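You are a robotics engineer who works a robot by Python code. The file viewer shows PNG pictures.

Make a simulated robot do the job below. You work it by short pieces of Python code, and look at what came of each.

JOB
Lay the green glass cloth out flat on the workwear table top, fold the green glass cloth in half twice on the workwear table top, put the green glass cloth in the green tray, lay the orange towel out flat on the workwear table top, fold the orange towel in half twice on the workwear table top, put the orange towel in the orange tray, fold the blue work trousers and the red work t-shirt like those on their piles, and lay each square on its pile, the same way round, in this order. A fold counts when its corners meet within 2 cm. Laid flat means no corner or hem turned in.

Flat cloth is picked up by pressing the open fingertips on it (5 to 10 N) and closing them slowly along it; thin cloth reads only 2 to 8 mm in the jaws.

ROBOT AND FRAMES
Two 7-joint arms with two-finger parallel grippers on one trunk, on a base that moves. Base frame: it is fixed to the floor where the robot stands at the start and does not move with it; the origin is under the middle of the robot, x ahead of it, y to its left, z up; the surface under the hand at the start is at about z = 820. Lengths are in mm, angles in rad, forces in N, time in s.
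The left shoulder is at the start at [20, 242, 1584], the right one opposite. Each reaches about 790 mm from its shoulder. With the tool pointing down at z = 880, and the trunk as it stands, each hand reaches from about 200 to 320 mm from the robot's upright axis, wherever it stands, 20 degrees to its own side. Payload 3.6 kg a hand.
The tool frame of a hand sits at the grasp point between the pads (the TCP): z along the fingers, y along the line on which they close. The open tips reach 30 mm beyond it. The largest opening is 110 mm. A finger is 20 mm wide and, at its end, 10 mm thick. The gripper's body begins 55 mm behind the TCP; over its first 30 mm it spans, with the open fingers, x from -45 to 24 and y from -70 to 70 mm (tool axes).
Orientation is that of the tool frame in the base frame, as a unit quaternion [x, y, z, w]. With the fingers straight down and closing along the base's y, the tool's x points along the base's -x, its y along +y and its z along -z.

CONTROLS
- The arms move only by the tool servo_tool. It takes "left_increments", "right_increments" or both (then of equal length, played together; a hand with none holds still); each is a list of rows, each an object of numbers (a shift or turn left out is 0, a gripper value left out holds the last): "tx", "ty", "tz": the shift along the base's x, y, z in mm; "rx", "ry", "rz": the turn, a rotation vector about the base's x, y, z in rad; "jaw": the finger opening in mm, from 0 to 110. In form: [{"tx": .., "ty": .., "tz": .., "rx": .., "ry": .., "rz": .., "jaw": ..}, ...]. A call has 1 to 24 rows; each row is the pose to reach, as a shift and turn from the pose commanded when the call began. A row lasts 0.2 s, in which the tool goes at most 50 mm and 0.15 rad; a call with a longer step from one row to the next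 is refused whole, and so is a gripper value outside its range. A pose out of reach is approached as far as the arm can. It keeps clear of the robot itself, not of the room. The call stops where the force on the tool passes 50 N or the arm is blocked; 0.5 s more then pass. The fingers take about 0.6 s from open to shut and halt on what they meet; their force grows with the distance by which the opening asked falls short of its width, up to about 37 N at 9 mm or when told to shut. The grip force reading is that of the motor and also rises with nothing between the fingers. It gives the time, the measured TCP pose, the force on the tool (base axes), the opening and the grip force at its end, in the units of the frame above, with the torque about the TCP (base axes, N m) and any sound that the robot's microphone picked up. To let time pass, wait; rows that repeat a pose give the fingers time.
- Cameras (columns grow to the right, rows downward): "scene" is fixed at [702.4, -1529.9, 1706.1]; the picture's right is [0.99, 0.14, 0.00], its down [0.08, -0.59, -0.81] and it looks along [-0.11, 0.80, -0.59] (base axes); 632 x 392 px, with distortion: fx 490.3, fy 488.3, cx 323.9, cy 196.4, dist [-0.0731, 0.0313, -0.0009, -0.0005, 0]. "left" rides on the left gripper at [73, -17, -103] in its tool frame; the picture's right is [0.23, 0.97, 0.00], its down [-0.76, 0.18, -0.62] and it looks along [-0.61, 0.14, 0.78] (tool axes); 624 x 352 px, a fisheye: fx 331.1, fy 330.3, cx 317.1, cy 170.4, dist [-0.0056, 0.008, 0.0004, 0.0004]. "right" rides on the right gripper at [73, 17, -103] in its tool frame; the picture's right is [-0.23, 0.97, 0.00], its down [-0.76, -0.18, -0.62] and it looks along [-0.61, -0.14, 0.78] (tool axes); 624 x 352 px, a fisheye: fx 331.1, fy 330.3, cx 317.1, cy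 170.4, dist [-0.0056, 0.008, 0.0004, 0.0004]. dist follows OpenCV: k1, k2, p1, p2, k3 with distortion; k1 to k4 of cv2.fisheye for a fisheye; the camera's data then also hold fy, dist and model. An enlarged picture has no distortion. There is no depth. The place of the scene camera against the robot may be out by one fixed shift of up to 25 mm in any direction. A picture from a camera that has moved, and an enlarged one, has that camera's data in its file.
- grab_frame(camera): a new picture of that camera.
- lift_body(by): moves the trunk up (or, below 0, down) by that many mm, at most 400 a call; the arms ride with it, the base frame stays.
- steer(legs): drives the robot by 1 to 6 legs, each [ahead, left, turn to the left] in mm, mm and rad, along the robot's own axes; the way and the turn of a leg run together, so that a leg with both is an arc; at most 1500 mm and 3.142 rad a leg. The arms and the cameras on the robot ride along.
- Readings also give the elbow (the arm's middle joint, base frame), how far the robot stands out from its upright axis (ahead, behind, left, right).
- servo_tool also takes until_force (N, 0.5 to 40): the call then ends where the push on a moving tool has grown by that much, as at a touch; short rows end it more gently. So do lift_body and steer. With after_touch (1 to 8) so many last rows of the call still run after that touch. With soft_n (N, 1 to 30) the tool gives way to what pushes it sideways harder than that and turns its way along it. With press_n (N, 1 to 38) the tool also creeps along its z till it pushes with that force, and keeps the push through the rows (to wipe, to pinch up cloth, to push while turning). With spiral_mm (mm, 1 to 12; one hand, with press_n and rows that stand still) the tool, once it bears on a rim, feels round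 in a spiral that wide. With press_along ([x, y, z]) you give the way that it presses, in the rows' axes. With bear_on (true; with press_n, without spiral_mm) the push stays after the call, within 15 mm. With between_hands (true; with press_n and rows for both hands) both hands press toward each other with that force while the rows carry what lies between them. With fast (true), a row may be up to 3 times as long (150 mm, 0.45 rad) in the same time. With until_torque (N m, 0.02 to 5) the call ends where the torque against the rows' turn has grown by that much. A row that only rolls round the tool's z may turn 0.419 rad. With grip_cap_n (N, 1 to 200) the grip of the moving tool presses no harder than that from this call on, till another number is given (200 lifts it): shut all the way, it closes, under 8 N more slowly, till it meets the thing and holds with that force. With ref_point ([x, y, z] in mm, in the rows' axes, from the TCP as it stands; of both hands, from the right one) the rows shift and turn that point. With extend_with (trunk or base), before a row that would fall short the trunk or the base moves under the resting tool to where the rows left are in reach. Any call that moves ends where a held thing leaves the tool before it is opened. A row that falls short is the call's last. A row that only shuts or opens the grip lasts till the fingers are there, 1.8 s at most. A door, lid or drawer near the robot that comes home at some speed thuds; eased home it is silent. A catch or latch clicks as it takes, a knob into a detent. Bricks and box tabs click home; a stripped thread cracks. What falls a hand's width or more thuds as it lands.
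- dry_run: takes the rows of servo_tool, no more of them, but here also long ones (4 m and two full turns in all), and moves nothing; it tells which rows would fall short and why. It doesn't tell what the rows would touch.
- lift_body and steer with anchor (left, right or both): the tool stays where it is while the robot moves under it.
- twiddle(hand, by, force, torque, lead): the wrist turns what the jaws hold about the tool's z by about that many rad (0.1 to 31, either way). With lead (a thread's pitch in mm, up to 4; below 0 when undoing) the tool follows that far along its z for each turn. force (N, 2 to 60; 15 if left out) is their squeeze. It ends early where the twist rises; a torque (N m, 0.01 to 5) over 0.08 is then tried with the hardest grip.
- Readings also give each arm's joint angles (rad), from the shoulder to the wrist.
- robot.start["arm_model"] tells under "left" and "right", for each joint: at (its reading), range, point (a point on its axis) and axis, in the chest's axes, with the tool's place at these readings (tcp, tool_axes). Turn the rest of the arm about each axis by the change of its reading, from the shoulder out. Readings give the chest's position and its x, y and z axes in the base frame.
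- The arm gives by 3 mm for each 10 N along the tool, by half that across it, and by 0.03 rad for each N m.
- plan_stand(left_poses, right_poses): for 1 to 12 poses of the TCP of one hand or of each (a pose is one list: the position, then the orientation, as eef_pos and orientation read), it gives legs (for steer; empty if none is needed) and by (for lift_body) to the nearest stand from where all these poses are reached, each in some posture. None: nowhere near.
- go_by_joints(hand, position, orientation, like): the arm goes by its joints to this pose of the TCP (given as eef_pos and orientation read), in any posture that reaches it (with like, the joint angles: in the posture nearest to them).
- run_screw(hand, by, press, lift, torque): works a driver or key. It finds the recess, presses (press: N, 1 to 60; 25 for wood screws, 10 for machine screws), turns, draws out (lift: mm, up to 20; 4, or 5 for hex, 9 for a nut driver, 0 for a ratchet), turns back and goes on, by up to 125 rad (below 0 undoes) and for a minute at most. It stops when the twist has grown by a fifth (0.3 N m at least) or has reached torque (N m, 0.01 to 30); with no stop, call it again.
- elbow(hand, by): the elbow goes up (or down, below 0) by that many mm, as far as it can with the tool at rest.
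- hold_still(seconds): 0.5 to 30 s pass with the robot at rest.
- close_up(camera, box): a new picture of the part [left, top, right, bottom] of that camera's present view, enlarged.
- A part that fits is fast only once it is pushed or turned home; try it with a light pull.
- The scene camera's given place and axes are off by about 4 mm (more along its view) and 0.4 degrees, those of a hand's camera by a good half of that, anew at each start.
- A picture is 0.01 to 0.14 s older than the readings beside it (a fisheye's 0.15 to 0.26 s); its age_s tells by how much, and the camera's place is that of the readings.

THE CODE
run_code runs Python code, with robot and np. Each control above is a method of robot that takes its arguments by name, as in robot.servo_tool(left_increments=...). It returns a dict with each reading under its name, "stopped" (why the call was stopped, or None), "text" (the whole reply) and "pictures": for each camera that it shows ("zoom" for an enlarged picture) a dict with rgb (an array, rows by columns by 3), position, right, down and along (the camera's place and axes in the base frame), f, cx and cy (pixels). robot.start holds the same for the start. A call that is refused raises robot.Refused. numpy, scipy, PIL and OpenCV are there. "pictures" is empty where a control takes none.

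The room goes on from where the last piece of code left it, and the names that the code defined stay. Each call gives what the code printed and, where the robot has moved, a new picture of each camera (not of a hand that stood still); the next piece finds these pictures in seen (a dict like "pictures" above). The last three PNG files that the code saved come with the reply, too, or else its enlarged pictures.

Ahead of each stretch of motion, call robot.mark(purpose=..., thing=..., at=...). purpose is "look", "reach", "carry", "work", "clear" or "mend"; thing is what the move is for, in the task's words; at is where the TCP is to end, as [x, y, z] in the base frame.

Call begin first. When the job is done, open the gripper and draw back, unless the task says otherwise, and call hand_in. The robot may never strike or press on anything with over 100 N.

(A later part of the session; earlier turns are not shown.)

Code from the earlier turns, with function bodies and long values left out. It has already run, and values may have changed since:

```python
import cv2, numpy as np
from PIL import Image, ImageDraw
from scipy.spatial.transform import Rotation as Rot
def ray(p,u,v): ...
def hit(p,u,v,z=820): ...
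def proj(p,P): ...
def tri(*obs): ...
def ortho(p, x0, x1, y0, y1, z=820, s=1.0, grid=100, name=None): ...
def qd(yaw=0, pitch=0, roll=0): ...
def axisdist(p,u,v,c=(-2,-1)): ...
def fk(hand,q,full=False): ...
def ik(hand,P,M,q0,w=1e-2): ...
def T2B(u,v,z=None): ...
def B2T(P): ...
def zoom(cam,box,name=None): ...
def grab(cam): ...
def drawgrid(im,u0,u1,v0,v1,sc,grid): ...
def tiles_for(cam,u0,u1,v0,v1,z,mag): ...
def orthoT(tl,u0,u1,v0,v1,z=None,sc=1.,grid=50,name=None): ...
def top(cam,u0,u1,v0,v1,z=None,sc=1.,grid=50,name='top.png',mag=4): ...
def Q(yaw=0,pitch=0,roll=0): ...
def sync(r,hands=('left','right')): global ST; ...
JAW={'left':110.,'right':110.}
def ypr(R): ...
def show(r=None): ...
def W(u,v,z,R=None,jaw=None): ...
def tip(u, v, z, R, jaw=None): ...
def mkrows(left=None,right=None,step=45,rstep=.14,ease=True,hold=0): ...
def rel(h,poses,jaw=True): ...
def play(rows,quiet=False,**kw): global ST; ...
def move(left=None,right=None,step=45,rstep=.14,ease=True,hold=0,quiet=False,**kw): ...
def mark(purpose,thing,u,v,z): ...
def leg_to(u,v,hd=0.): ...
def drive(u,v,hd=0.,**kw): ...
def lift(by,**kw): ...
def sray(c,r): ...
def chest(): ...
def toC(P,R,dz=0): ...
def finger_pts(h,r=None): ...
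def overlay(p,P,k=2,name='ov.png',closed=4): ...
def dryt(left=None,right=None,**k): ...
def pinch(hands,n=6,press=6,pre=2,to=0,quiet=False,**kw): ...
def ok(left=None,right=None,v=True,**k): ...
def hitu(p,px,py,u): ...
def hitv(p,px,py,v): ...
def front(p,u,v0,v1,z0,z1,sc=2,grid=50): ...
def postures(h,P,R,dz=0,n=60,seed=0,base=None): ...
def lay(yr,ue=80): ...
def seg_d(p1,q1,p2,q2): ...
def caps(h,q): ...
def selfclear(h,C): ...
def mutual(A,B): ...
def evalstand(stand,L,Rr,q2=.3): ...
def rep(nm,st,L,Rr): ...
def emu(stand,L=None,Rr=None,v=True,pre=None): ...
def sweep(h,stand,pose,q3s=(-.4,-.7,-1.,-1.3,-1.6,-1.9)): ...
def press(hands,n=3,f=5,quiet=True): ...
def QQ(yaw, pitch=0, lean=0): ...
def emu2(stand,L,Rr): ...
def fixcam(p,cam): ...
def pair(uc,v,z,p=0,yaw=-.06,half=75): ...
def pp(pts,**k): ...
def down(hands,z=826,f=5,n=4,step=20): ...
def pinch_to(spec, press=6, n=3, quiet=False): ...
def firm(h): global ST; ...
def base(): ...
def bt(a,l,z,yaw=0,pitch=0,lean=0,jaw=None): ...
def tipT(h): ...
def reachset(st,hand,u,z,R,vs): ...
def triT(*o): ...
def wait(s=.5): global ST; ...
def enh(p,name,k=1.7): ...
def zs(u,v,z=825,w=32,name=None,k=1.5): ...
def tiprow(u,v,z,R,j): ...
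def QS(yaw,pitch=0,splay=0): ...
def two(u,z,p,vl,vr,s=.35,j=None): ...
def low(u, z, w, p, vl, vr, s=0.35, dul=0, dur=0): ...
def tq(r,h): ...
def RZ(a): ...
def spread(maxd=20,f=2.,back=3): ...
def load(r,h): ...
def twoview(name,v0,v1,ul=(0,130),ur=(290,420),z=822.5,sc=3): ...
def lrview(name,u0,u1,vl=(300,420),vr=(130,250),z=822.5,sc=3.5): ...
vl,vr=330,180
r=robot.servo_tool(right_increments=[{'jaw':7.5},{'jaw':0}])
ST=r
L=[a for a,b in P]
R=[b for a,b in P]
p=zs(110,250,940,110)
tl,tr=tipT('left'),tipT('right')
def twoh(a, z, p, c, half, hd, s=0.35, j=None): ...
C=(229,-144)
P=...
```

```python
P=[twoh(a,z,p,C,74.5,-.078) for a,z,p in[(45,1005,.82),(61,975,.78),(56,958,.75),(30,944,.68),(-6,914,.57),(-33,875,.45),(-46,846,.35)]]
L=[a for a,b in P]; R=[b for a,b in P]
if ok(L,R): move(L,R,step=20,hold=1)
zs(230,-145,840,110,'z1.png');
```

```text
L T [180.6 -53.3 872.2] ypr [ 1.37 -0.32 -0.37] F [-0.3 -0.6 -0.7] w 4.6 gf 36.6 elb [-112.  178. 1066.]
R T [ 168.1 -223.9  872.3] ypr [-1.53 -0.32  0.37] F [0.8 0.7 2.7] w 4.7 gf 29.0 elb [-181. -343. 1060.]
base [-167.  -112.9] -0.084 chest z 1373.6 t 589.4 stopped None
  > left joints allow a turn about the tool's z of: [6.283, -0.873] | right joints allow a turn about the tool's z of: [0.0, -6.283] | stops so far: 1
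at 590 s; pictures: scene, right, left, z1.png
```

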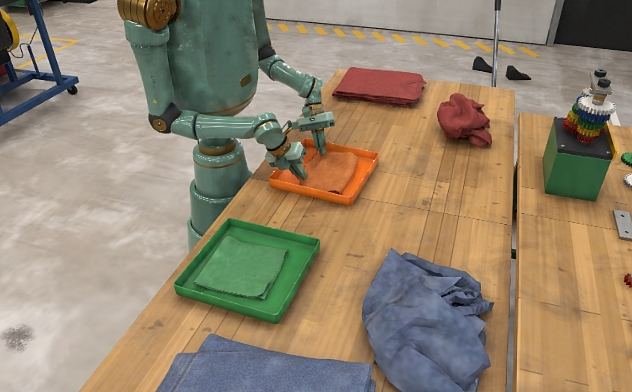

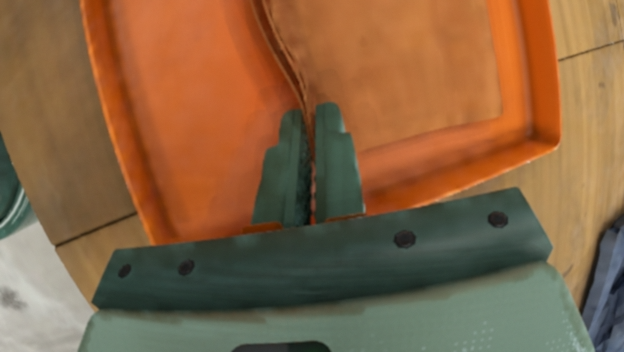

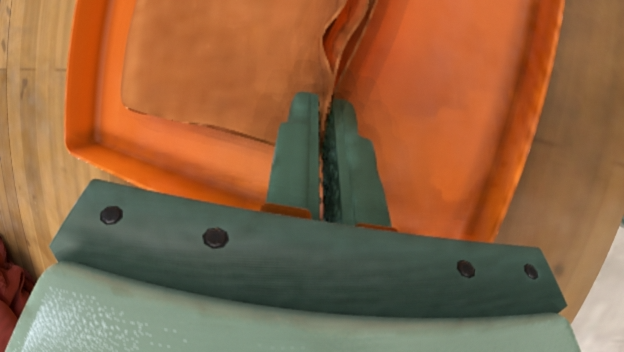

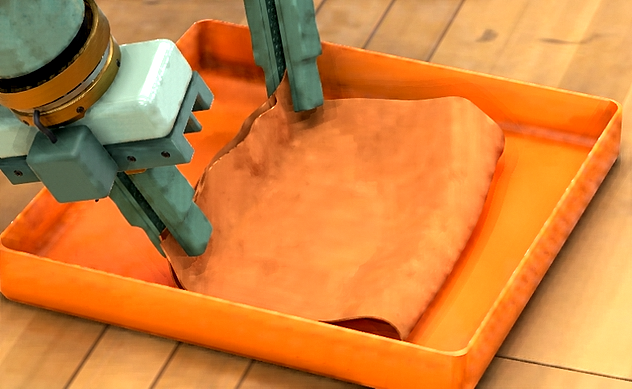

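```python
mark('clear','orange towel',130,-60,945)
S=[(-49,845,.35,11),(-56,844,.35,26),(-68,844,.35,26),(-80,846,.35,26),(-86,858,.35,26),(-88,882,.35,32),(-85,915,.38,40),(-85,915,.38,40)]
P=[twoh(a,z,p,C,74.5,-.078,j=j) for a,z,p,j in S]
rows={'left':[(a[0],a[1],float(a[2])) for a,b in P],'right':[(b[0],b[1],float(b[2])) for a,b in P]}
play(rows); wait(.5)
zs(230,-145,840,110,'z1.png'); lrview('z2.png',90,380,vl=(-140,0),vr=(-290,-150),z=828,sc=3)
```

```text
L T [141.8 -49.9 942.1] ypr [ 1.36 -0.32 -0.4 ] F [-0.  -0.3  0.7] w 40.1 gf 0.0 elb [-153.  187. 1068.]
R T [ 128.2 -220.8  939.9] ypr [-1.51 -0.32  0.4 ] F [ 0.1 -0.4 -0.2] w 40.2 gf 0.0 elb [-222. -331. 1067.]
base [-167.  -112.9] -0.084 chest z 1373.5 t 591.7 stopped None
  > left joints allow a turn about the tool's z of: [6.283, -0.698] | right joints allow a turn about the tool's z of: [0.0, -6.283] | stops so far: 1
at 592 s; pictures: scene, right, left, z1.png, z2.png
```

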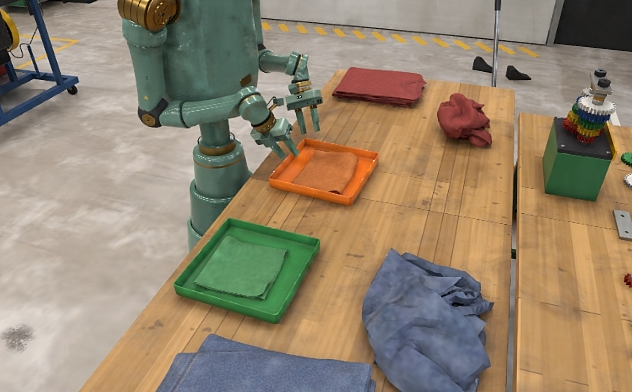

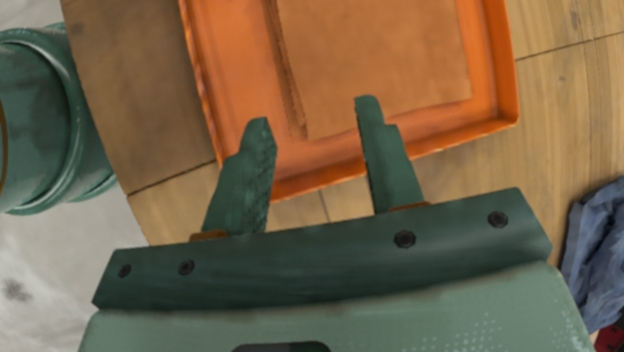

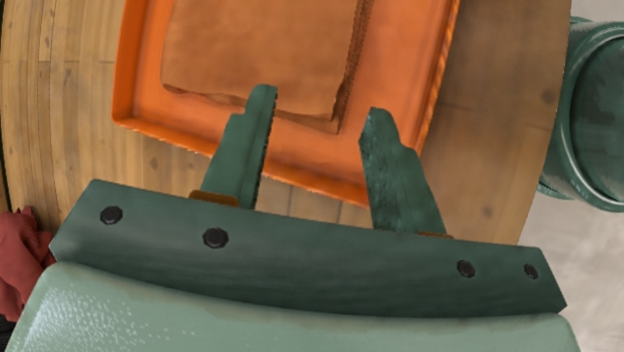

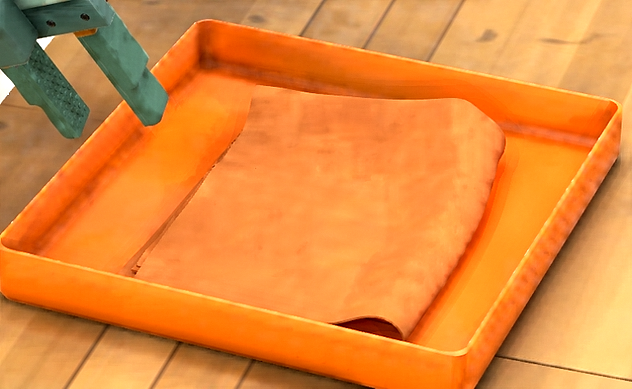

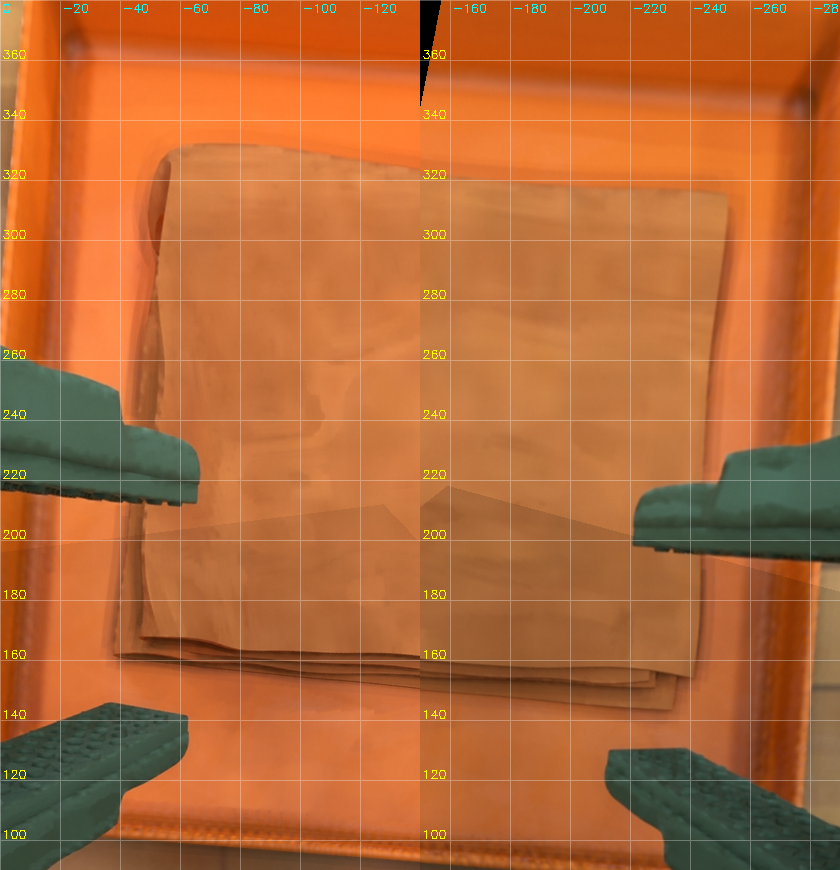

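```python
pa=zoom('right',[275,108,335,153],'z1.png')
top('scene',100,620,-1200,-750,860,2,50,'z2.png')
top('scene',20,450,380,760,885,2.2,50,'z3.png');
```

```text
at 592 s; pictures: z1.png, z2.png, z3.png
```

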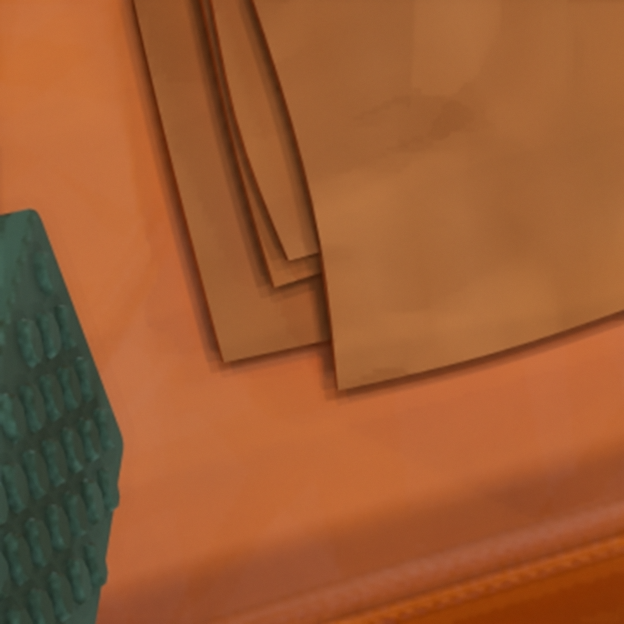

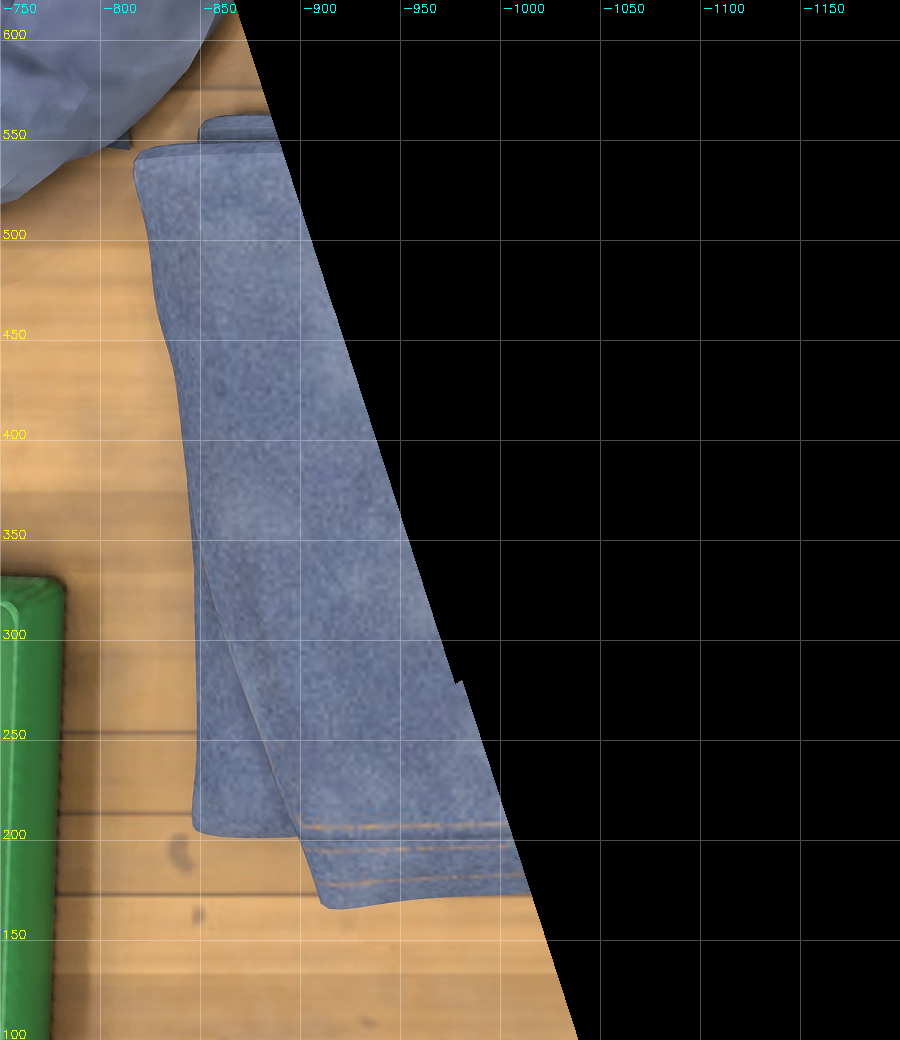

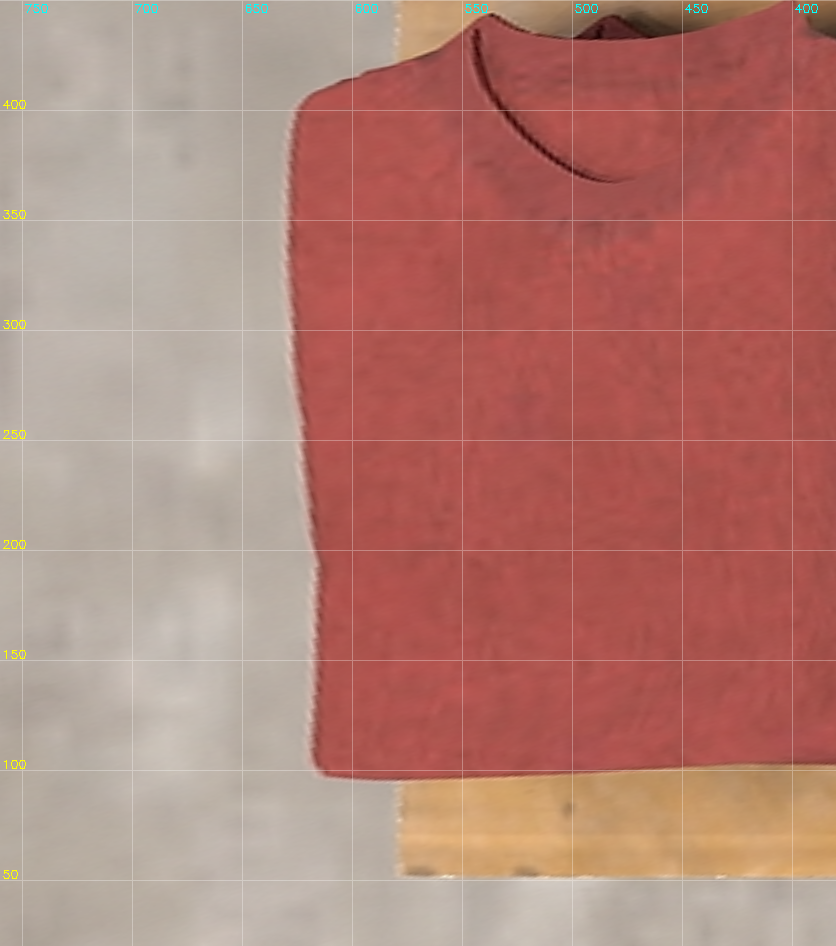

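```python
top('scene',-40,900,-1000,780,822,.75,100,'z1.png',mag=3)
zs(630,-630,860,260,'z2.png',1); zs(630,390,860,110,'z3.png',1);
```

```text
at 592 s; pictures: z1.png, z2.png, z3.png
```

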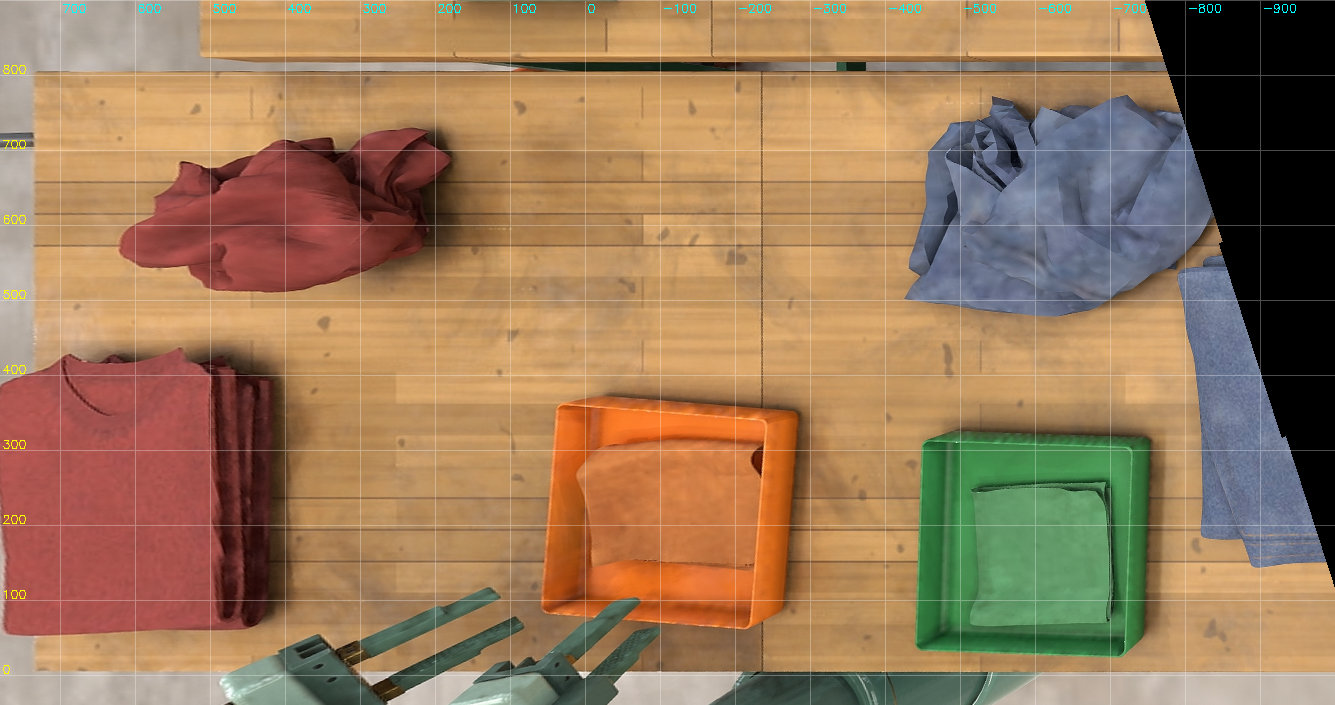

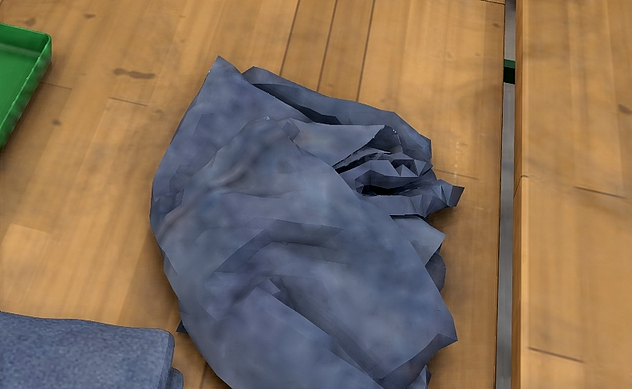

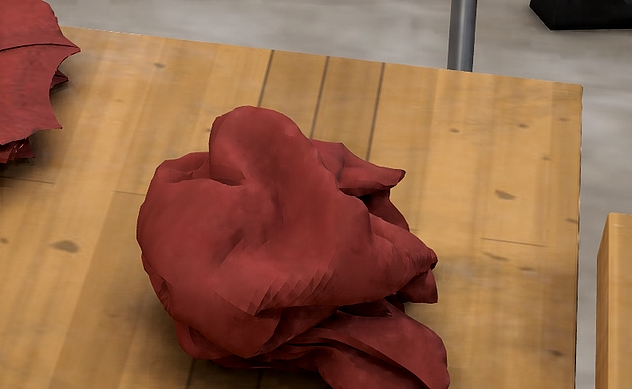

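```python
import io,contextlib
def can(stand,L=None,R=None):
    with contextlib.redirect_stdout(io.StringIO()):
        return emu2(stand,L,R)
def maxreach(h,lat,z,Rf,cz=1373,lo=300,hi=900):
    for _ in range(6):
        m=(lo+hi)/2; w=[tip(-130+m,lat,z,Rf)]
        g=can((-130,0,0,cz),w if h=='left' else None,w if h=='right' else None)
        lo,hi=(m,hi) if g else (lo,m)
    return round(lo)
for pit in(0,.4,.7,1.0):
    print(pit,[ (lat,maxreach('left',lat,840,Q(0,pit))) for lat in(0,120,240,400,520)])
print(ST['text'])
```

```text
0 [(0, 478), (120, 525), (240, 534), (400, 516), (520, 459)]
0.4 [(0, 553), (120, 600), (240, 609), (400, 591), (520, 525)]
0.7 [(0, 581), (120, 628), (240, 647), (400, 619), (520, 553)]
1.0 [(0, 572), (120, 628), (240, 647), (400, 619), (520, 544)]
time_s: 592.2
left_eef_pos: [446.9, -130.2, 941.9]
left_orientation: [-0.567, 0.785, -0.25, -0.02]
left_force: [-0.4, 0.0, -0.5]
left_mean force: [0.14, 0.24, 0.11]
left_wrist_torque: [-0.04, -0.04, 0.01]
left_grip_width: 40.1
left_gripper_force: 0.0
left_joint angles: [-0.168, 0.236, -0.487, 2.103, 0.681, -1.567, 2.527]
left_elbow: [197.9, 154.5, 1067.9]
right_eef_pos: [403.7, -295.9, 939.8]
right_orientation: [0.744, 0.619, 0.247, 0.04]
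right_force: [0.3, 1.3, -0.6]
right_mean force: [-0.14, 0.26, -0.13]
right_wrist_torque: [0.02, -0.01, -0.01]
right_grip_width: 40.2
right_gripper_force: 0.0
right_joint angles: [-0.265, -0.037, -0.297, 2.086, 0.63, -1.642, 2.238]
right_elbow: [39.3, -343.4, 1067.1]
trunk travel left (down, up): [-487.0, 276.0]
robot x, y, heading: [131.9, -138.1, -0.26]
stands out: [349.0, 316.0, 367.0, 297.0]
chest position: [137.6, -140.8, 1373.5]
chest axes: [[0.9662, -0.2557, -0.0322], [0.2558, 0.9667, -0.0001], [0.0311, -0.0082, 0.9995]]
stops so far: 1
at 592 s; pictures: scene
```

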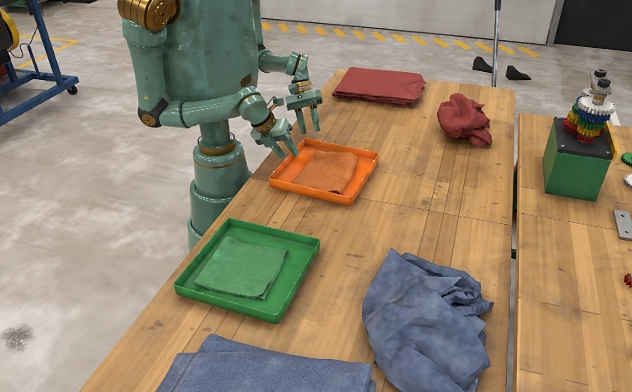

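```python
Ro=lambda y: Q(y,.45)
print(can((-138,-10,-.6,1373),[tip(140,-5,838,Ro(-.078)),tip(350,70,838,Ro(-.04)),tip(572,143,838,Ro(0))]))
mark('reach','orange tray',127,-4,865)
drive(-138,-10,-.6)
L=[tip(142,-10,895,QQ(.15,.42),28),tip(138,-5,872,Ro(-.078),24)]
if ok(L): move(L,step=25,hold=2)
zoom('left',[220,30,420,200],'z1.png'); p=zs(140,-5,850,50,'z2.png',1.2)
```

```text
True
L T [ 161.2 -114.6  942.6] ypr [ 0.84 -0.32 -0.4 ] F [-0.  -0.4  0.1] w 40.1 gf 0.0 elb [  27.  238. 1070.]
R T [  63.7 -255.6  940.6] ypr [-2.04 -0.32  0.39] F [ 0.5  0.5 -0.5] w 40.2 gf 0.0 elb [-302. -192. 1066.]
base [-136.7  -14. ] -0.608 chest z 1374.2 t 595.2 stopped None
  > stops so far: 1
L T [125.   -6.9 899. ] ypr [-0.08  0.45  0.01] F [-0.4 -0.5 -0.2] w 24.1 gf 0.1 elb [  64.  289. 1092.]
R T [  63.3 -256.1  940.5] ypr [-2.04 -0.32  0.39] F [-0.9  0.5 -0.1] w 40.2 gf 0.1 elb [-300. -191. 1063.]
base [-136.8  -14.2] -0.608 chest z 1374.6 t 597.9 stopped None
  > left joints allow a turn about the tool's z of: [6.283, -1.571] | stops so far: 1
at 598 s; pictures: scene, right, left, z1.png, z2.png
```

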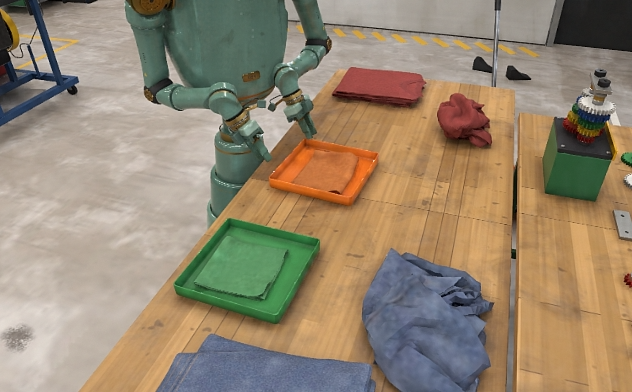

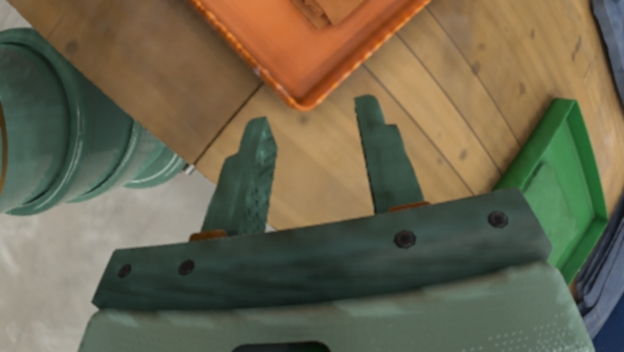

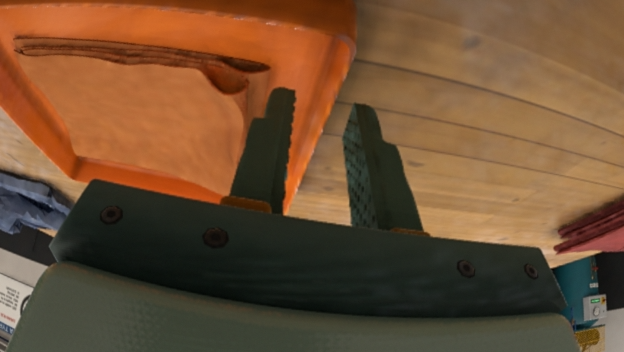

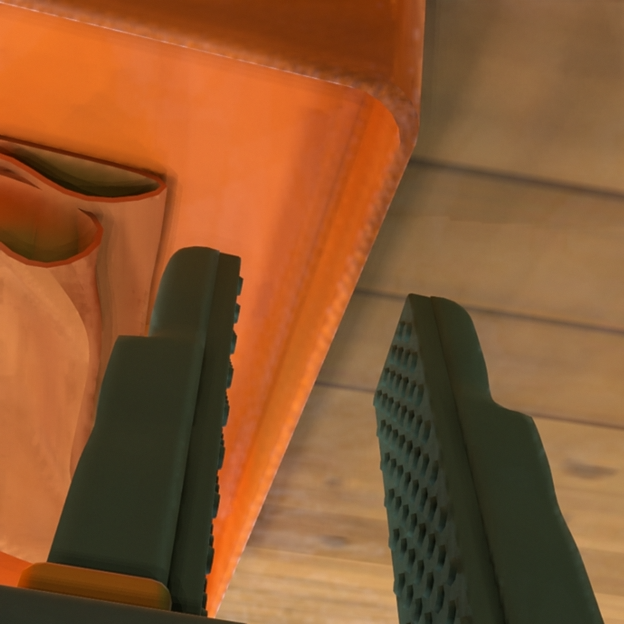

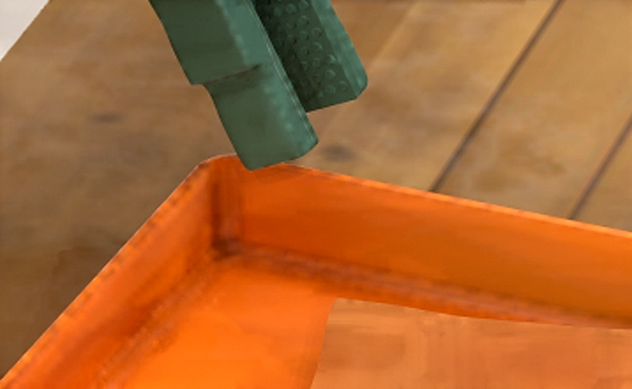

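```python
move([tip(144,-5.5,840,Ro(-.078),24)],step=15,hold=1,quiet=True)
r=robot.servo_tool(left_increments=[{'jaw':0}],grip_cap_n=20); JAW['left']=0.; ST=r; show(r)
t=tipT('left'); print(t)
if 0.5<r['left_grip_width']<8:
    mark('carry','orange tray',559,141,867)
    L=[tip(330,55,840,Ro(-.05)),tip(572,141,840,Ro(-.0))]
    if ok(L): move(L,step=35,hold=1)
top('scene',380,860,-480,300,857,1.3,50,'z1.png',mag=3);
```

```text
L T [130.6  -4.7 867.5] ypr [-0.07  0.45  0.  ] F [-0.6  0.2  1. ] w 2.6 gf 19.2 elb [  72.  286. 1090.]
R T [  63.3 -256.1  940.5] ypr [-2.04 -0.32  0.39] F [ 0.2 -0.3  0.2] w 40.2 gf 0.1 elb [-300. -191. 1063.]
base [-136.8  -14.2] -0.608 chest z 1374.6 t 601.5 stopped None
  > left joints allow a turn about the tool's z of: [6.283, -1.571] | stops so far: 1
[143.65  -5.55 840.5 ]
L T [557.6 140.2 868.4] ypr [-0.    0.44  0.  ] F [-0.8 -0.6  3.4] w 2.7 gf 18.8 elb [ 251.  257. 1180.]
R T [  63.5 -257.9  940.4] ypr [-2.04 -0.32  0.39] F [-0.3  0.9  0. ] w 40.2 gf 0.1 elb [-303. -190. 1065.]
base [-136.8  -14.2] -0.608 chest z 1374.9 t 604.7 stopped None
  > left joints allow a turn about the tool's z of: [4.189, -4.014] | stops so far: 1
at 605 s; pictures: scene, left, z1.png
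```

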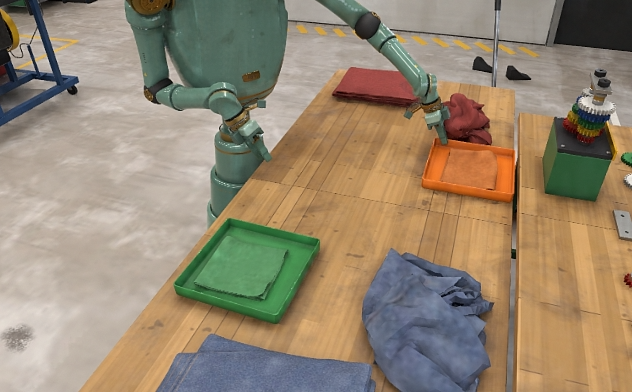

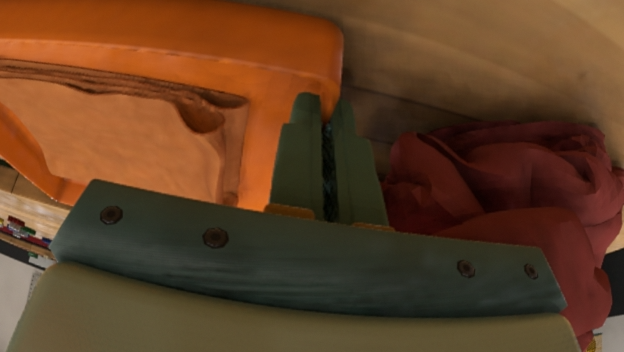

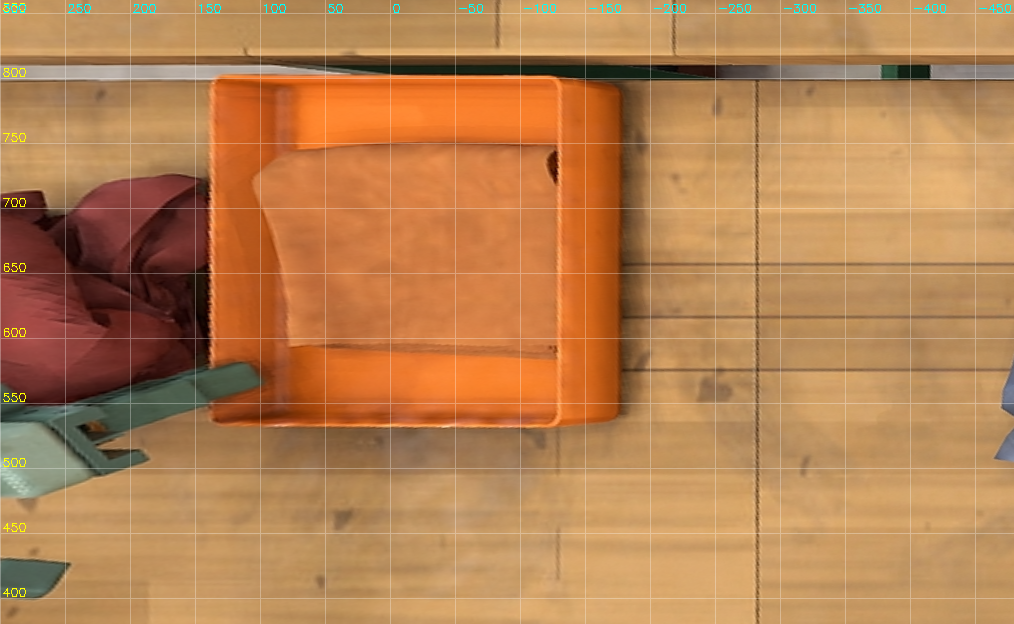

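```python
mark('clear','orange tray',90,-115,915)
play({'left':[tiprow(572,141,841,Ro(0),12),tiprow(571,141,844,Ro(0),24),tiprow(566,140,860,Ro(0),24),tiprow(555,136,880,Ro(0),24)]},quiet=True,grip_cap_n=200)
L=[tip(480,100,895,Ro(0),24),tip(250,-30,895,Ro(-.02),24),tip(95,-118,890,Ro(-.04),24)]
R=[tip(50,-290,910,QQ(-1.4,.35,.2),60),tip(10,-325,910,QQ(-.6,.3,.1),90),tip(0,-335,910,Q(0,.25),100)]
if ok(L,R): move(L,R,step=45,quiet=True)
mark('reach','green tray',75,-747,867)
drive(-137,-642,-.6); wait(.5)
top('scene',0,400,-850,-430,857,2,50,'z1.png',mag=3);
```

```text
L T [  81.7 -737.3  917.3] ypr [-0.03  0.46 -0.  ] F [ 0.4  0.8 -0.7] w 23.6 gf 0.2 elb [  56. -454. 1062.]
R T [  -4.1 -958.8  939.7] ypr [0.01 0.25 0.  ] F [-0.8 -1.1  0.5] w 99.1 gf 0.0 elb [ -336. -1012.  1117.]
base [-140.8 -636. ] -0.602 chest z 1374.7 t 614.3 stopped None
  > stops so far: 1
at 615 s; pictures: scene, right, left, z1.png
```

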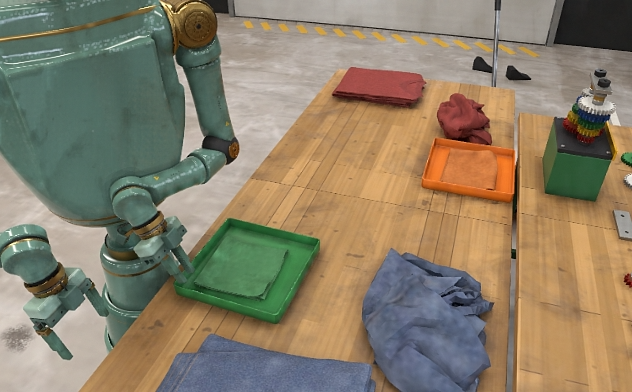

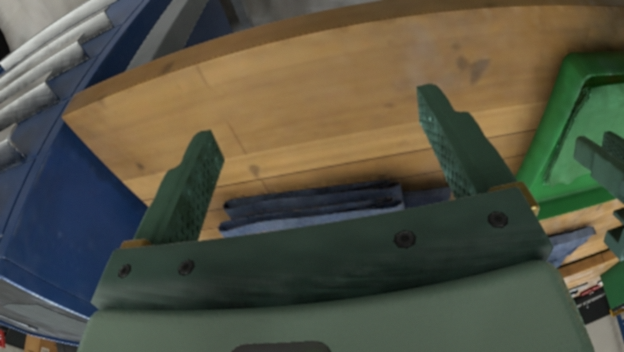

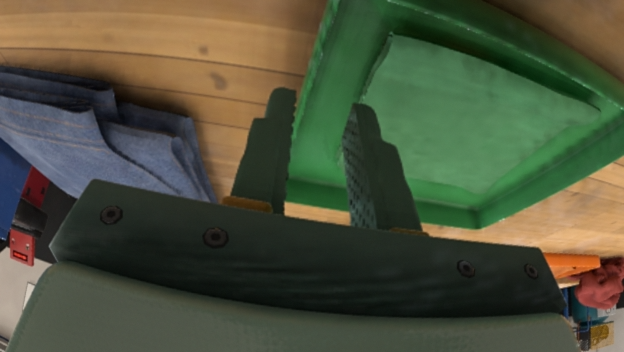

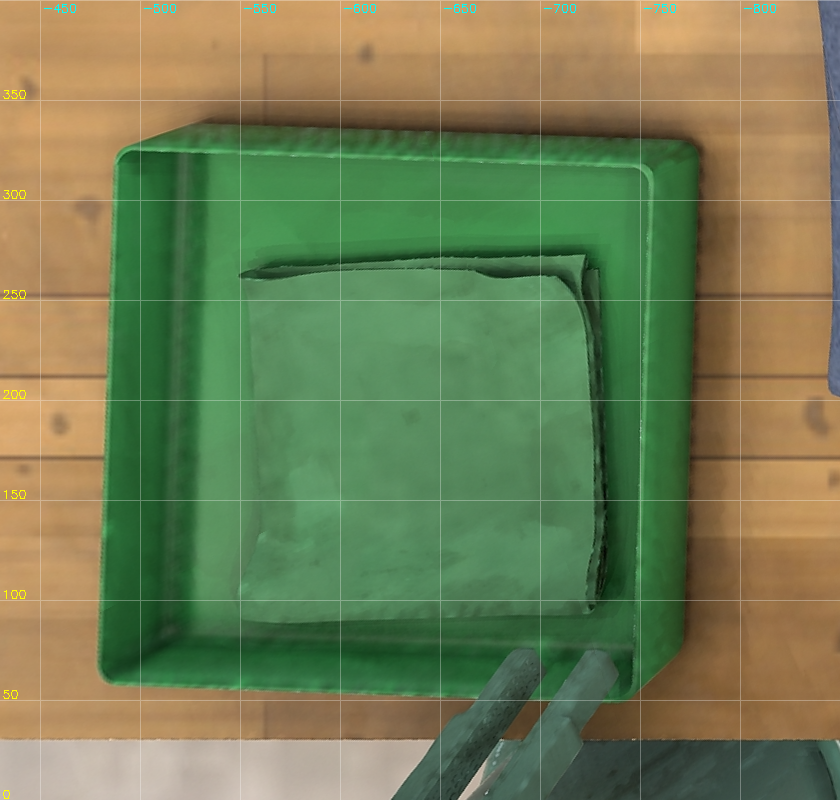

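```python
def rot180(p,name,k=1.6):
    a=np.array(p['rgb']).astype(float)*k; Image.fromarray(np.clip(a,0,255).astype(np.uint8)[::-1,::-1]).save(name)
p1=zoom('left',[60,70,230,210]); rot180(p1,'z1.png',1.8)
p2=zoom('right',[200,150,340,260]); rot180(p2,'z2.png',2.2)
p3=zoom('right',[340,140,480,250]); rot180(p3,'z3.png',2.2)
```

```text
at 615 s; pictures: z1.png, z2.png, z3.png
```

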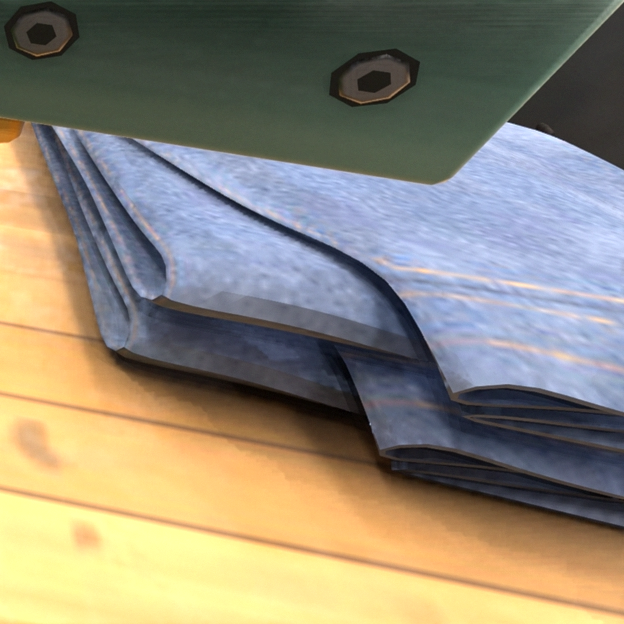

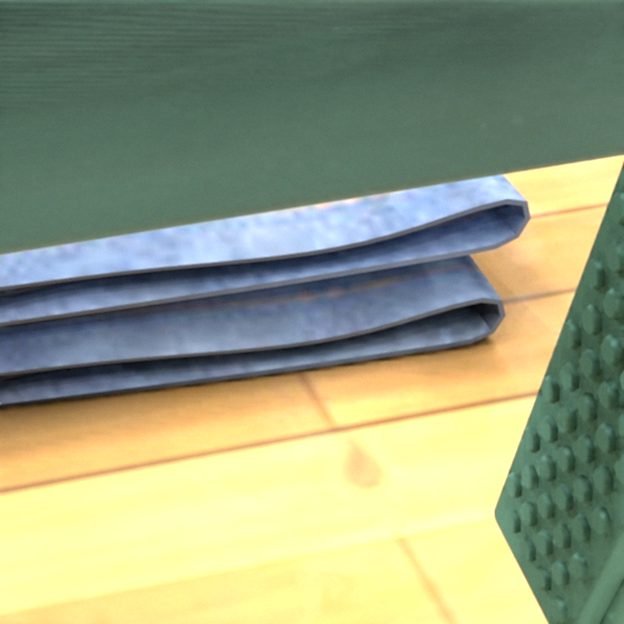

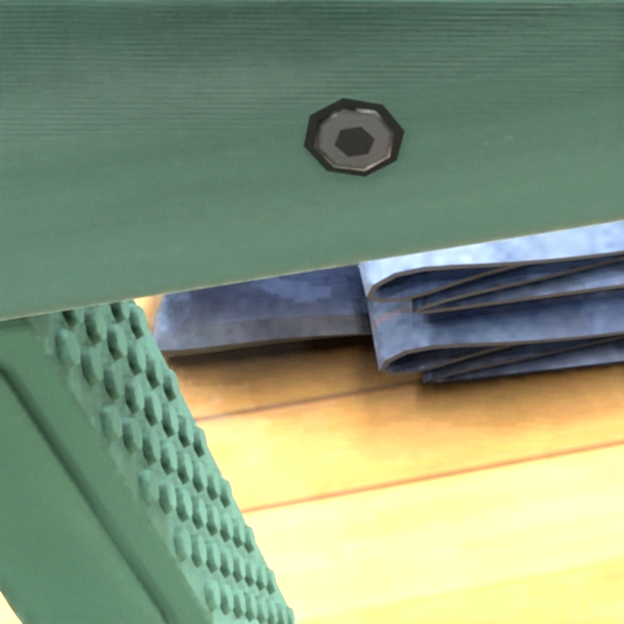

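```python
L=[tip(86,-747,868,Ro(-.04),24),tip(88,-747.5,840,Ro(-.04),24)]
move(L,step=15,hold=1,quiet=True)
r=robot.servo_tool(left_increments=[{'jaw':0}],grip_cap_n=20); JAW['left']=0.; ST=r; show(r)
t=tipT('left'); print(t)
if 0.5<r['left_grip_width']<8:
    mark('carry','green tray',559,-406,867)
    L=[tip(120,-640,840,Ro(-.035)),tip(180,-450,840,Ro(-.02)),tip(260,-408,840,Ro(-.0)),tip(572,-406,840,Ro(-.0))]
    print(ok(L))
```

```text
L T [  74.7 -747.2  867.5] ypr [-0.04  0.45 -0.  ] F [-0.3  0.7  1.2] w 2.6 gf 18.3 elb [  65. -465. 1066.]
R T [  -4.4 -959.2  939.5] ypr [0.01 0.25 0.  ] F [-0.3 -0.9  0.2] w 99.1 gf 0.2 elb [ -333. -1013.  1121.]
base [-140.7 -635.7] -0.602 chest z 1375.1 t 617.7 stopped None
  > left joints allow a turn about the tool's z of: [6.283, -0.873] | stops so far: 1
[  87.73 -747.67  840.47]
True
at 618 s; pictures: scene, left
```

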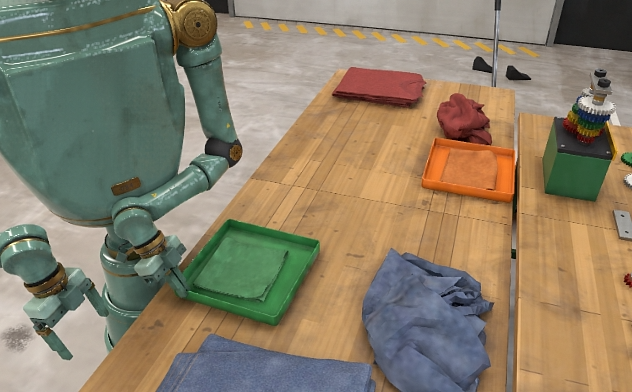

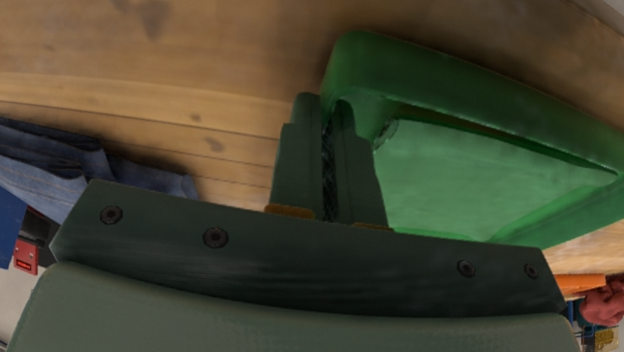

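```python
L=[tip(120,-640,840,Ro(-.035)),tip(180,-452,840,Ro(-.02)),tip(260,-413,840,Ro(-.005)),tip(571,-411,840,Ro(-.0))]
move(L,step=35,hold=1)
top('scene',380,860,-700,100,857,1.3,50,'z1.png',mag=3);
```

```text
L T [ 558.  -411.4  867.8] ypr [0.   0.44 0.  ] F [-0.1  0.1  0. ] w 2.7 gf 19.4 elb [ 264. -329. 1225.]
R T [  -3.9 -959.   939.6] ypr [0.01 0.25 0.  ] F [-0.2  0.7 -0.3] w 99.1 gf 0.0 elb [ -337. -1012.  1118.]
base [-140.7 -635.7] -0.602 chest z 1374.1 t 622.7 stopped None
  > left joints allow a turn about the tool's z of: [4.014, -2.094] | stops so far: 1
at 623 s; pictures: scene, left, z1.png
```

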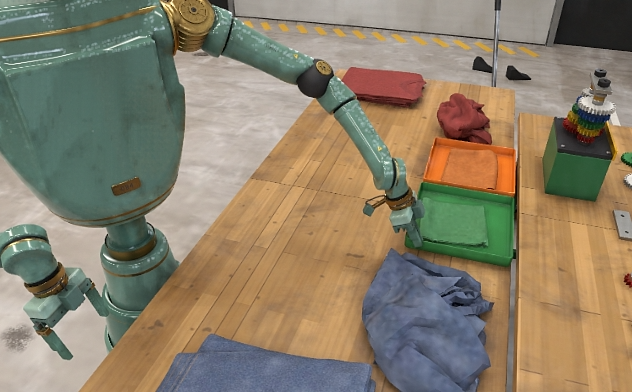

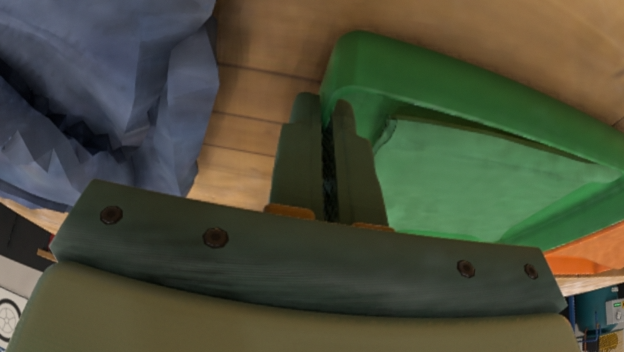

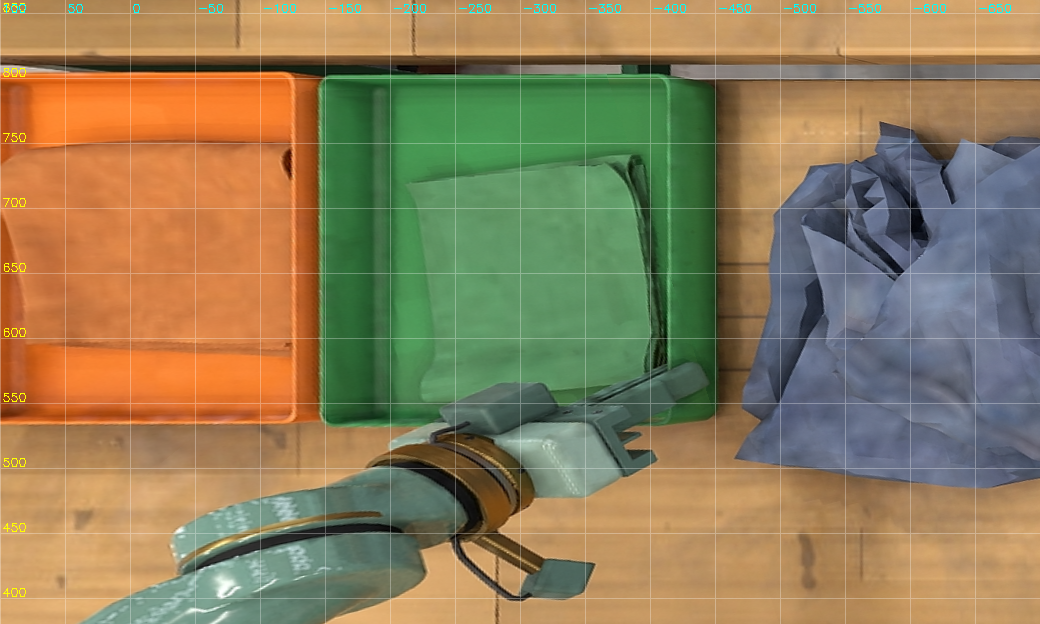

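```python
def mosaic(cam,box,nx,ny,name,k=1.3,rot=False):
    # enlarged tiles of a box, side by side
    x0,y0,x1,y1=box; rows=[]
    for j in range(ny):
        rows.append(np.hstack([zoom(cam,[x0+(x1-x0)*i/nx,y0+(y1-y0)*j/ny,x0+(x1-x0)*(i+1)/nx,y0+(y1-y0)*(j+1)/ny])['rgb'] for i in range(nx)]))
    a=np.clip(np.vstack(rows).astype(float)*k,0,255).astype(np.uint8)
    Image.fromarray(a[::-1,::-1] if rot else a).save(name)
top('scene',460,800,-900,-420,870,2.8,50,'z1.png',mag=6)
p=zoom('scene',[360,240,500,327]); enh(p,'z2.png',1.4)
p=zoom('left',[0,0,230,220]); rot180(p,'z3.png',1.8)
```

```text
at 623 s; pictures: z1.png, z2.png, z3.png
```

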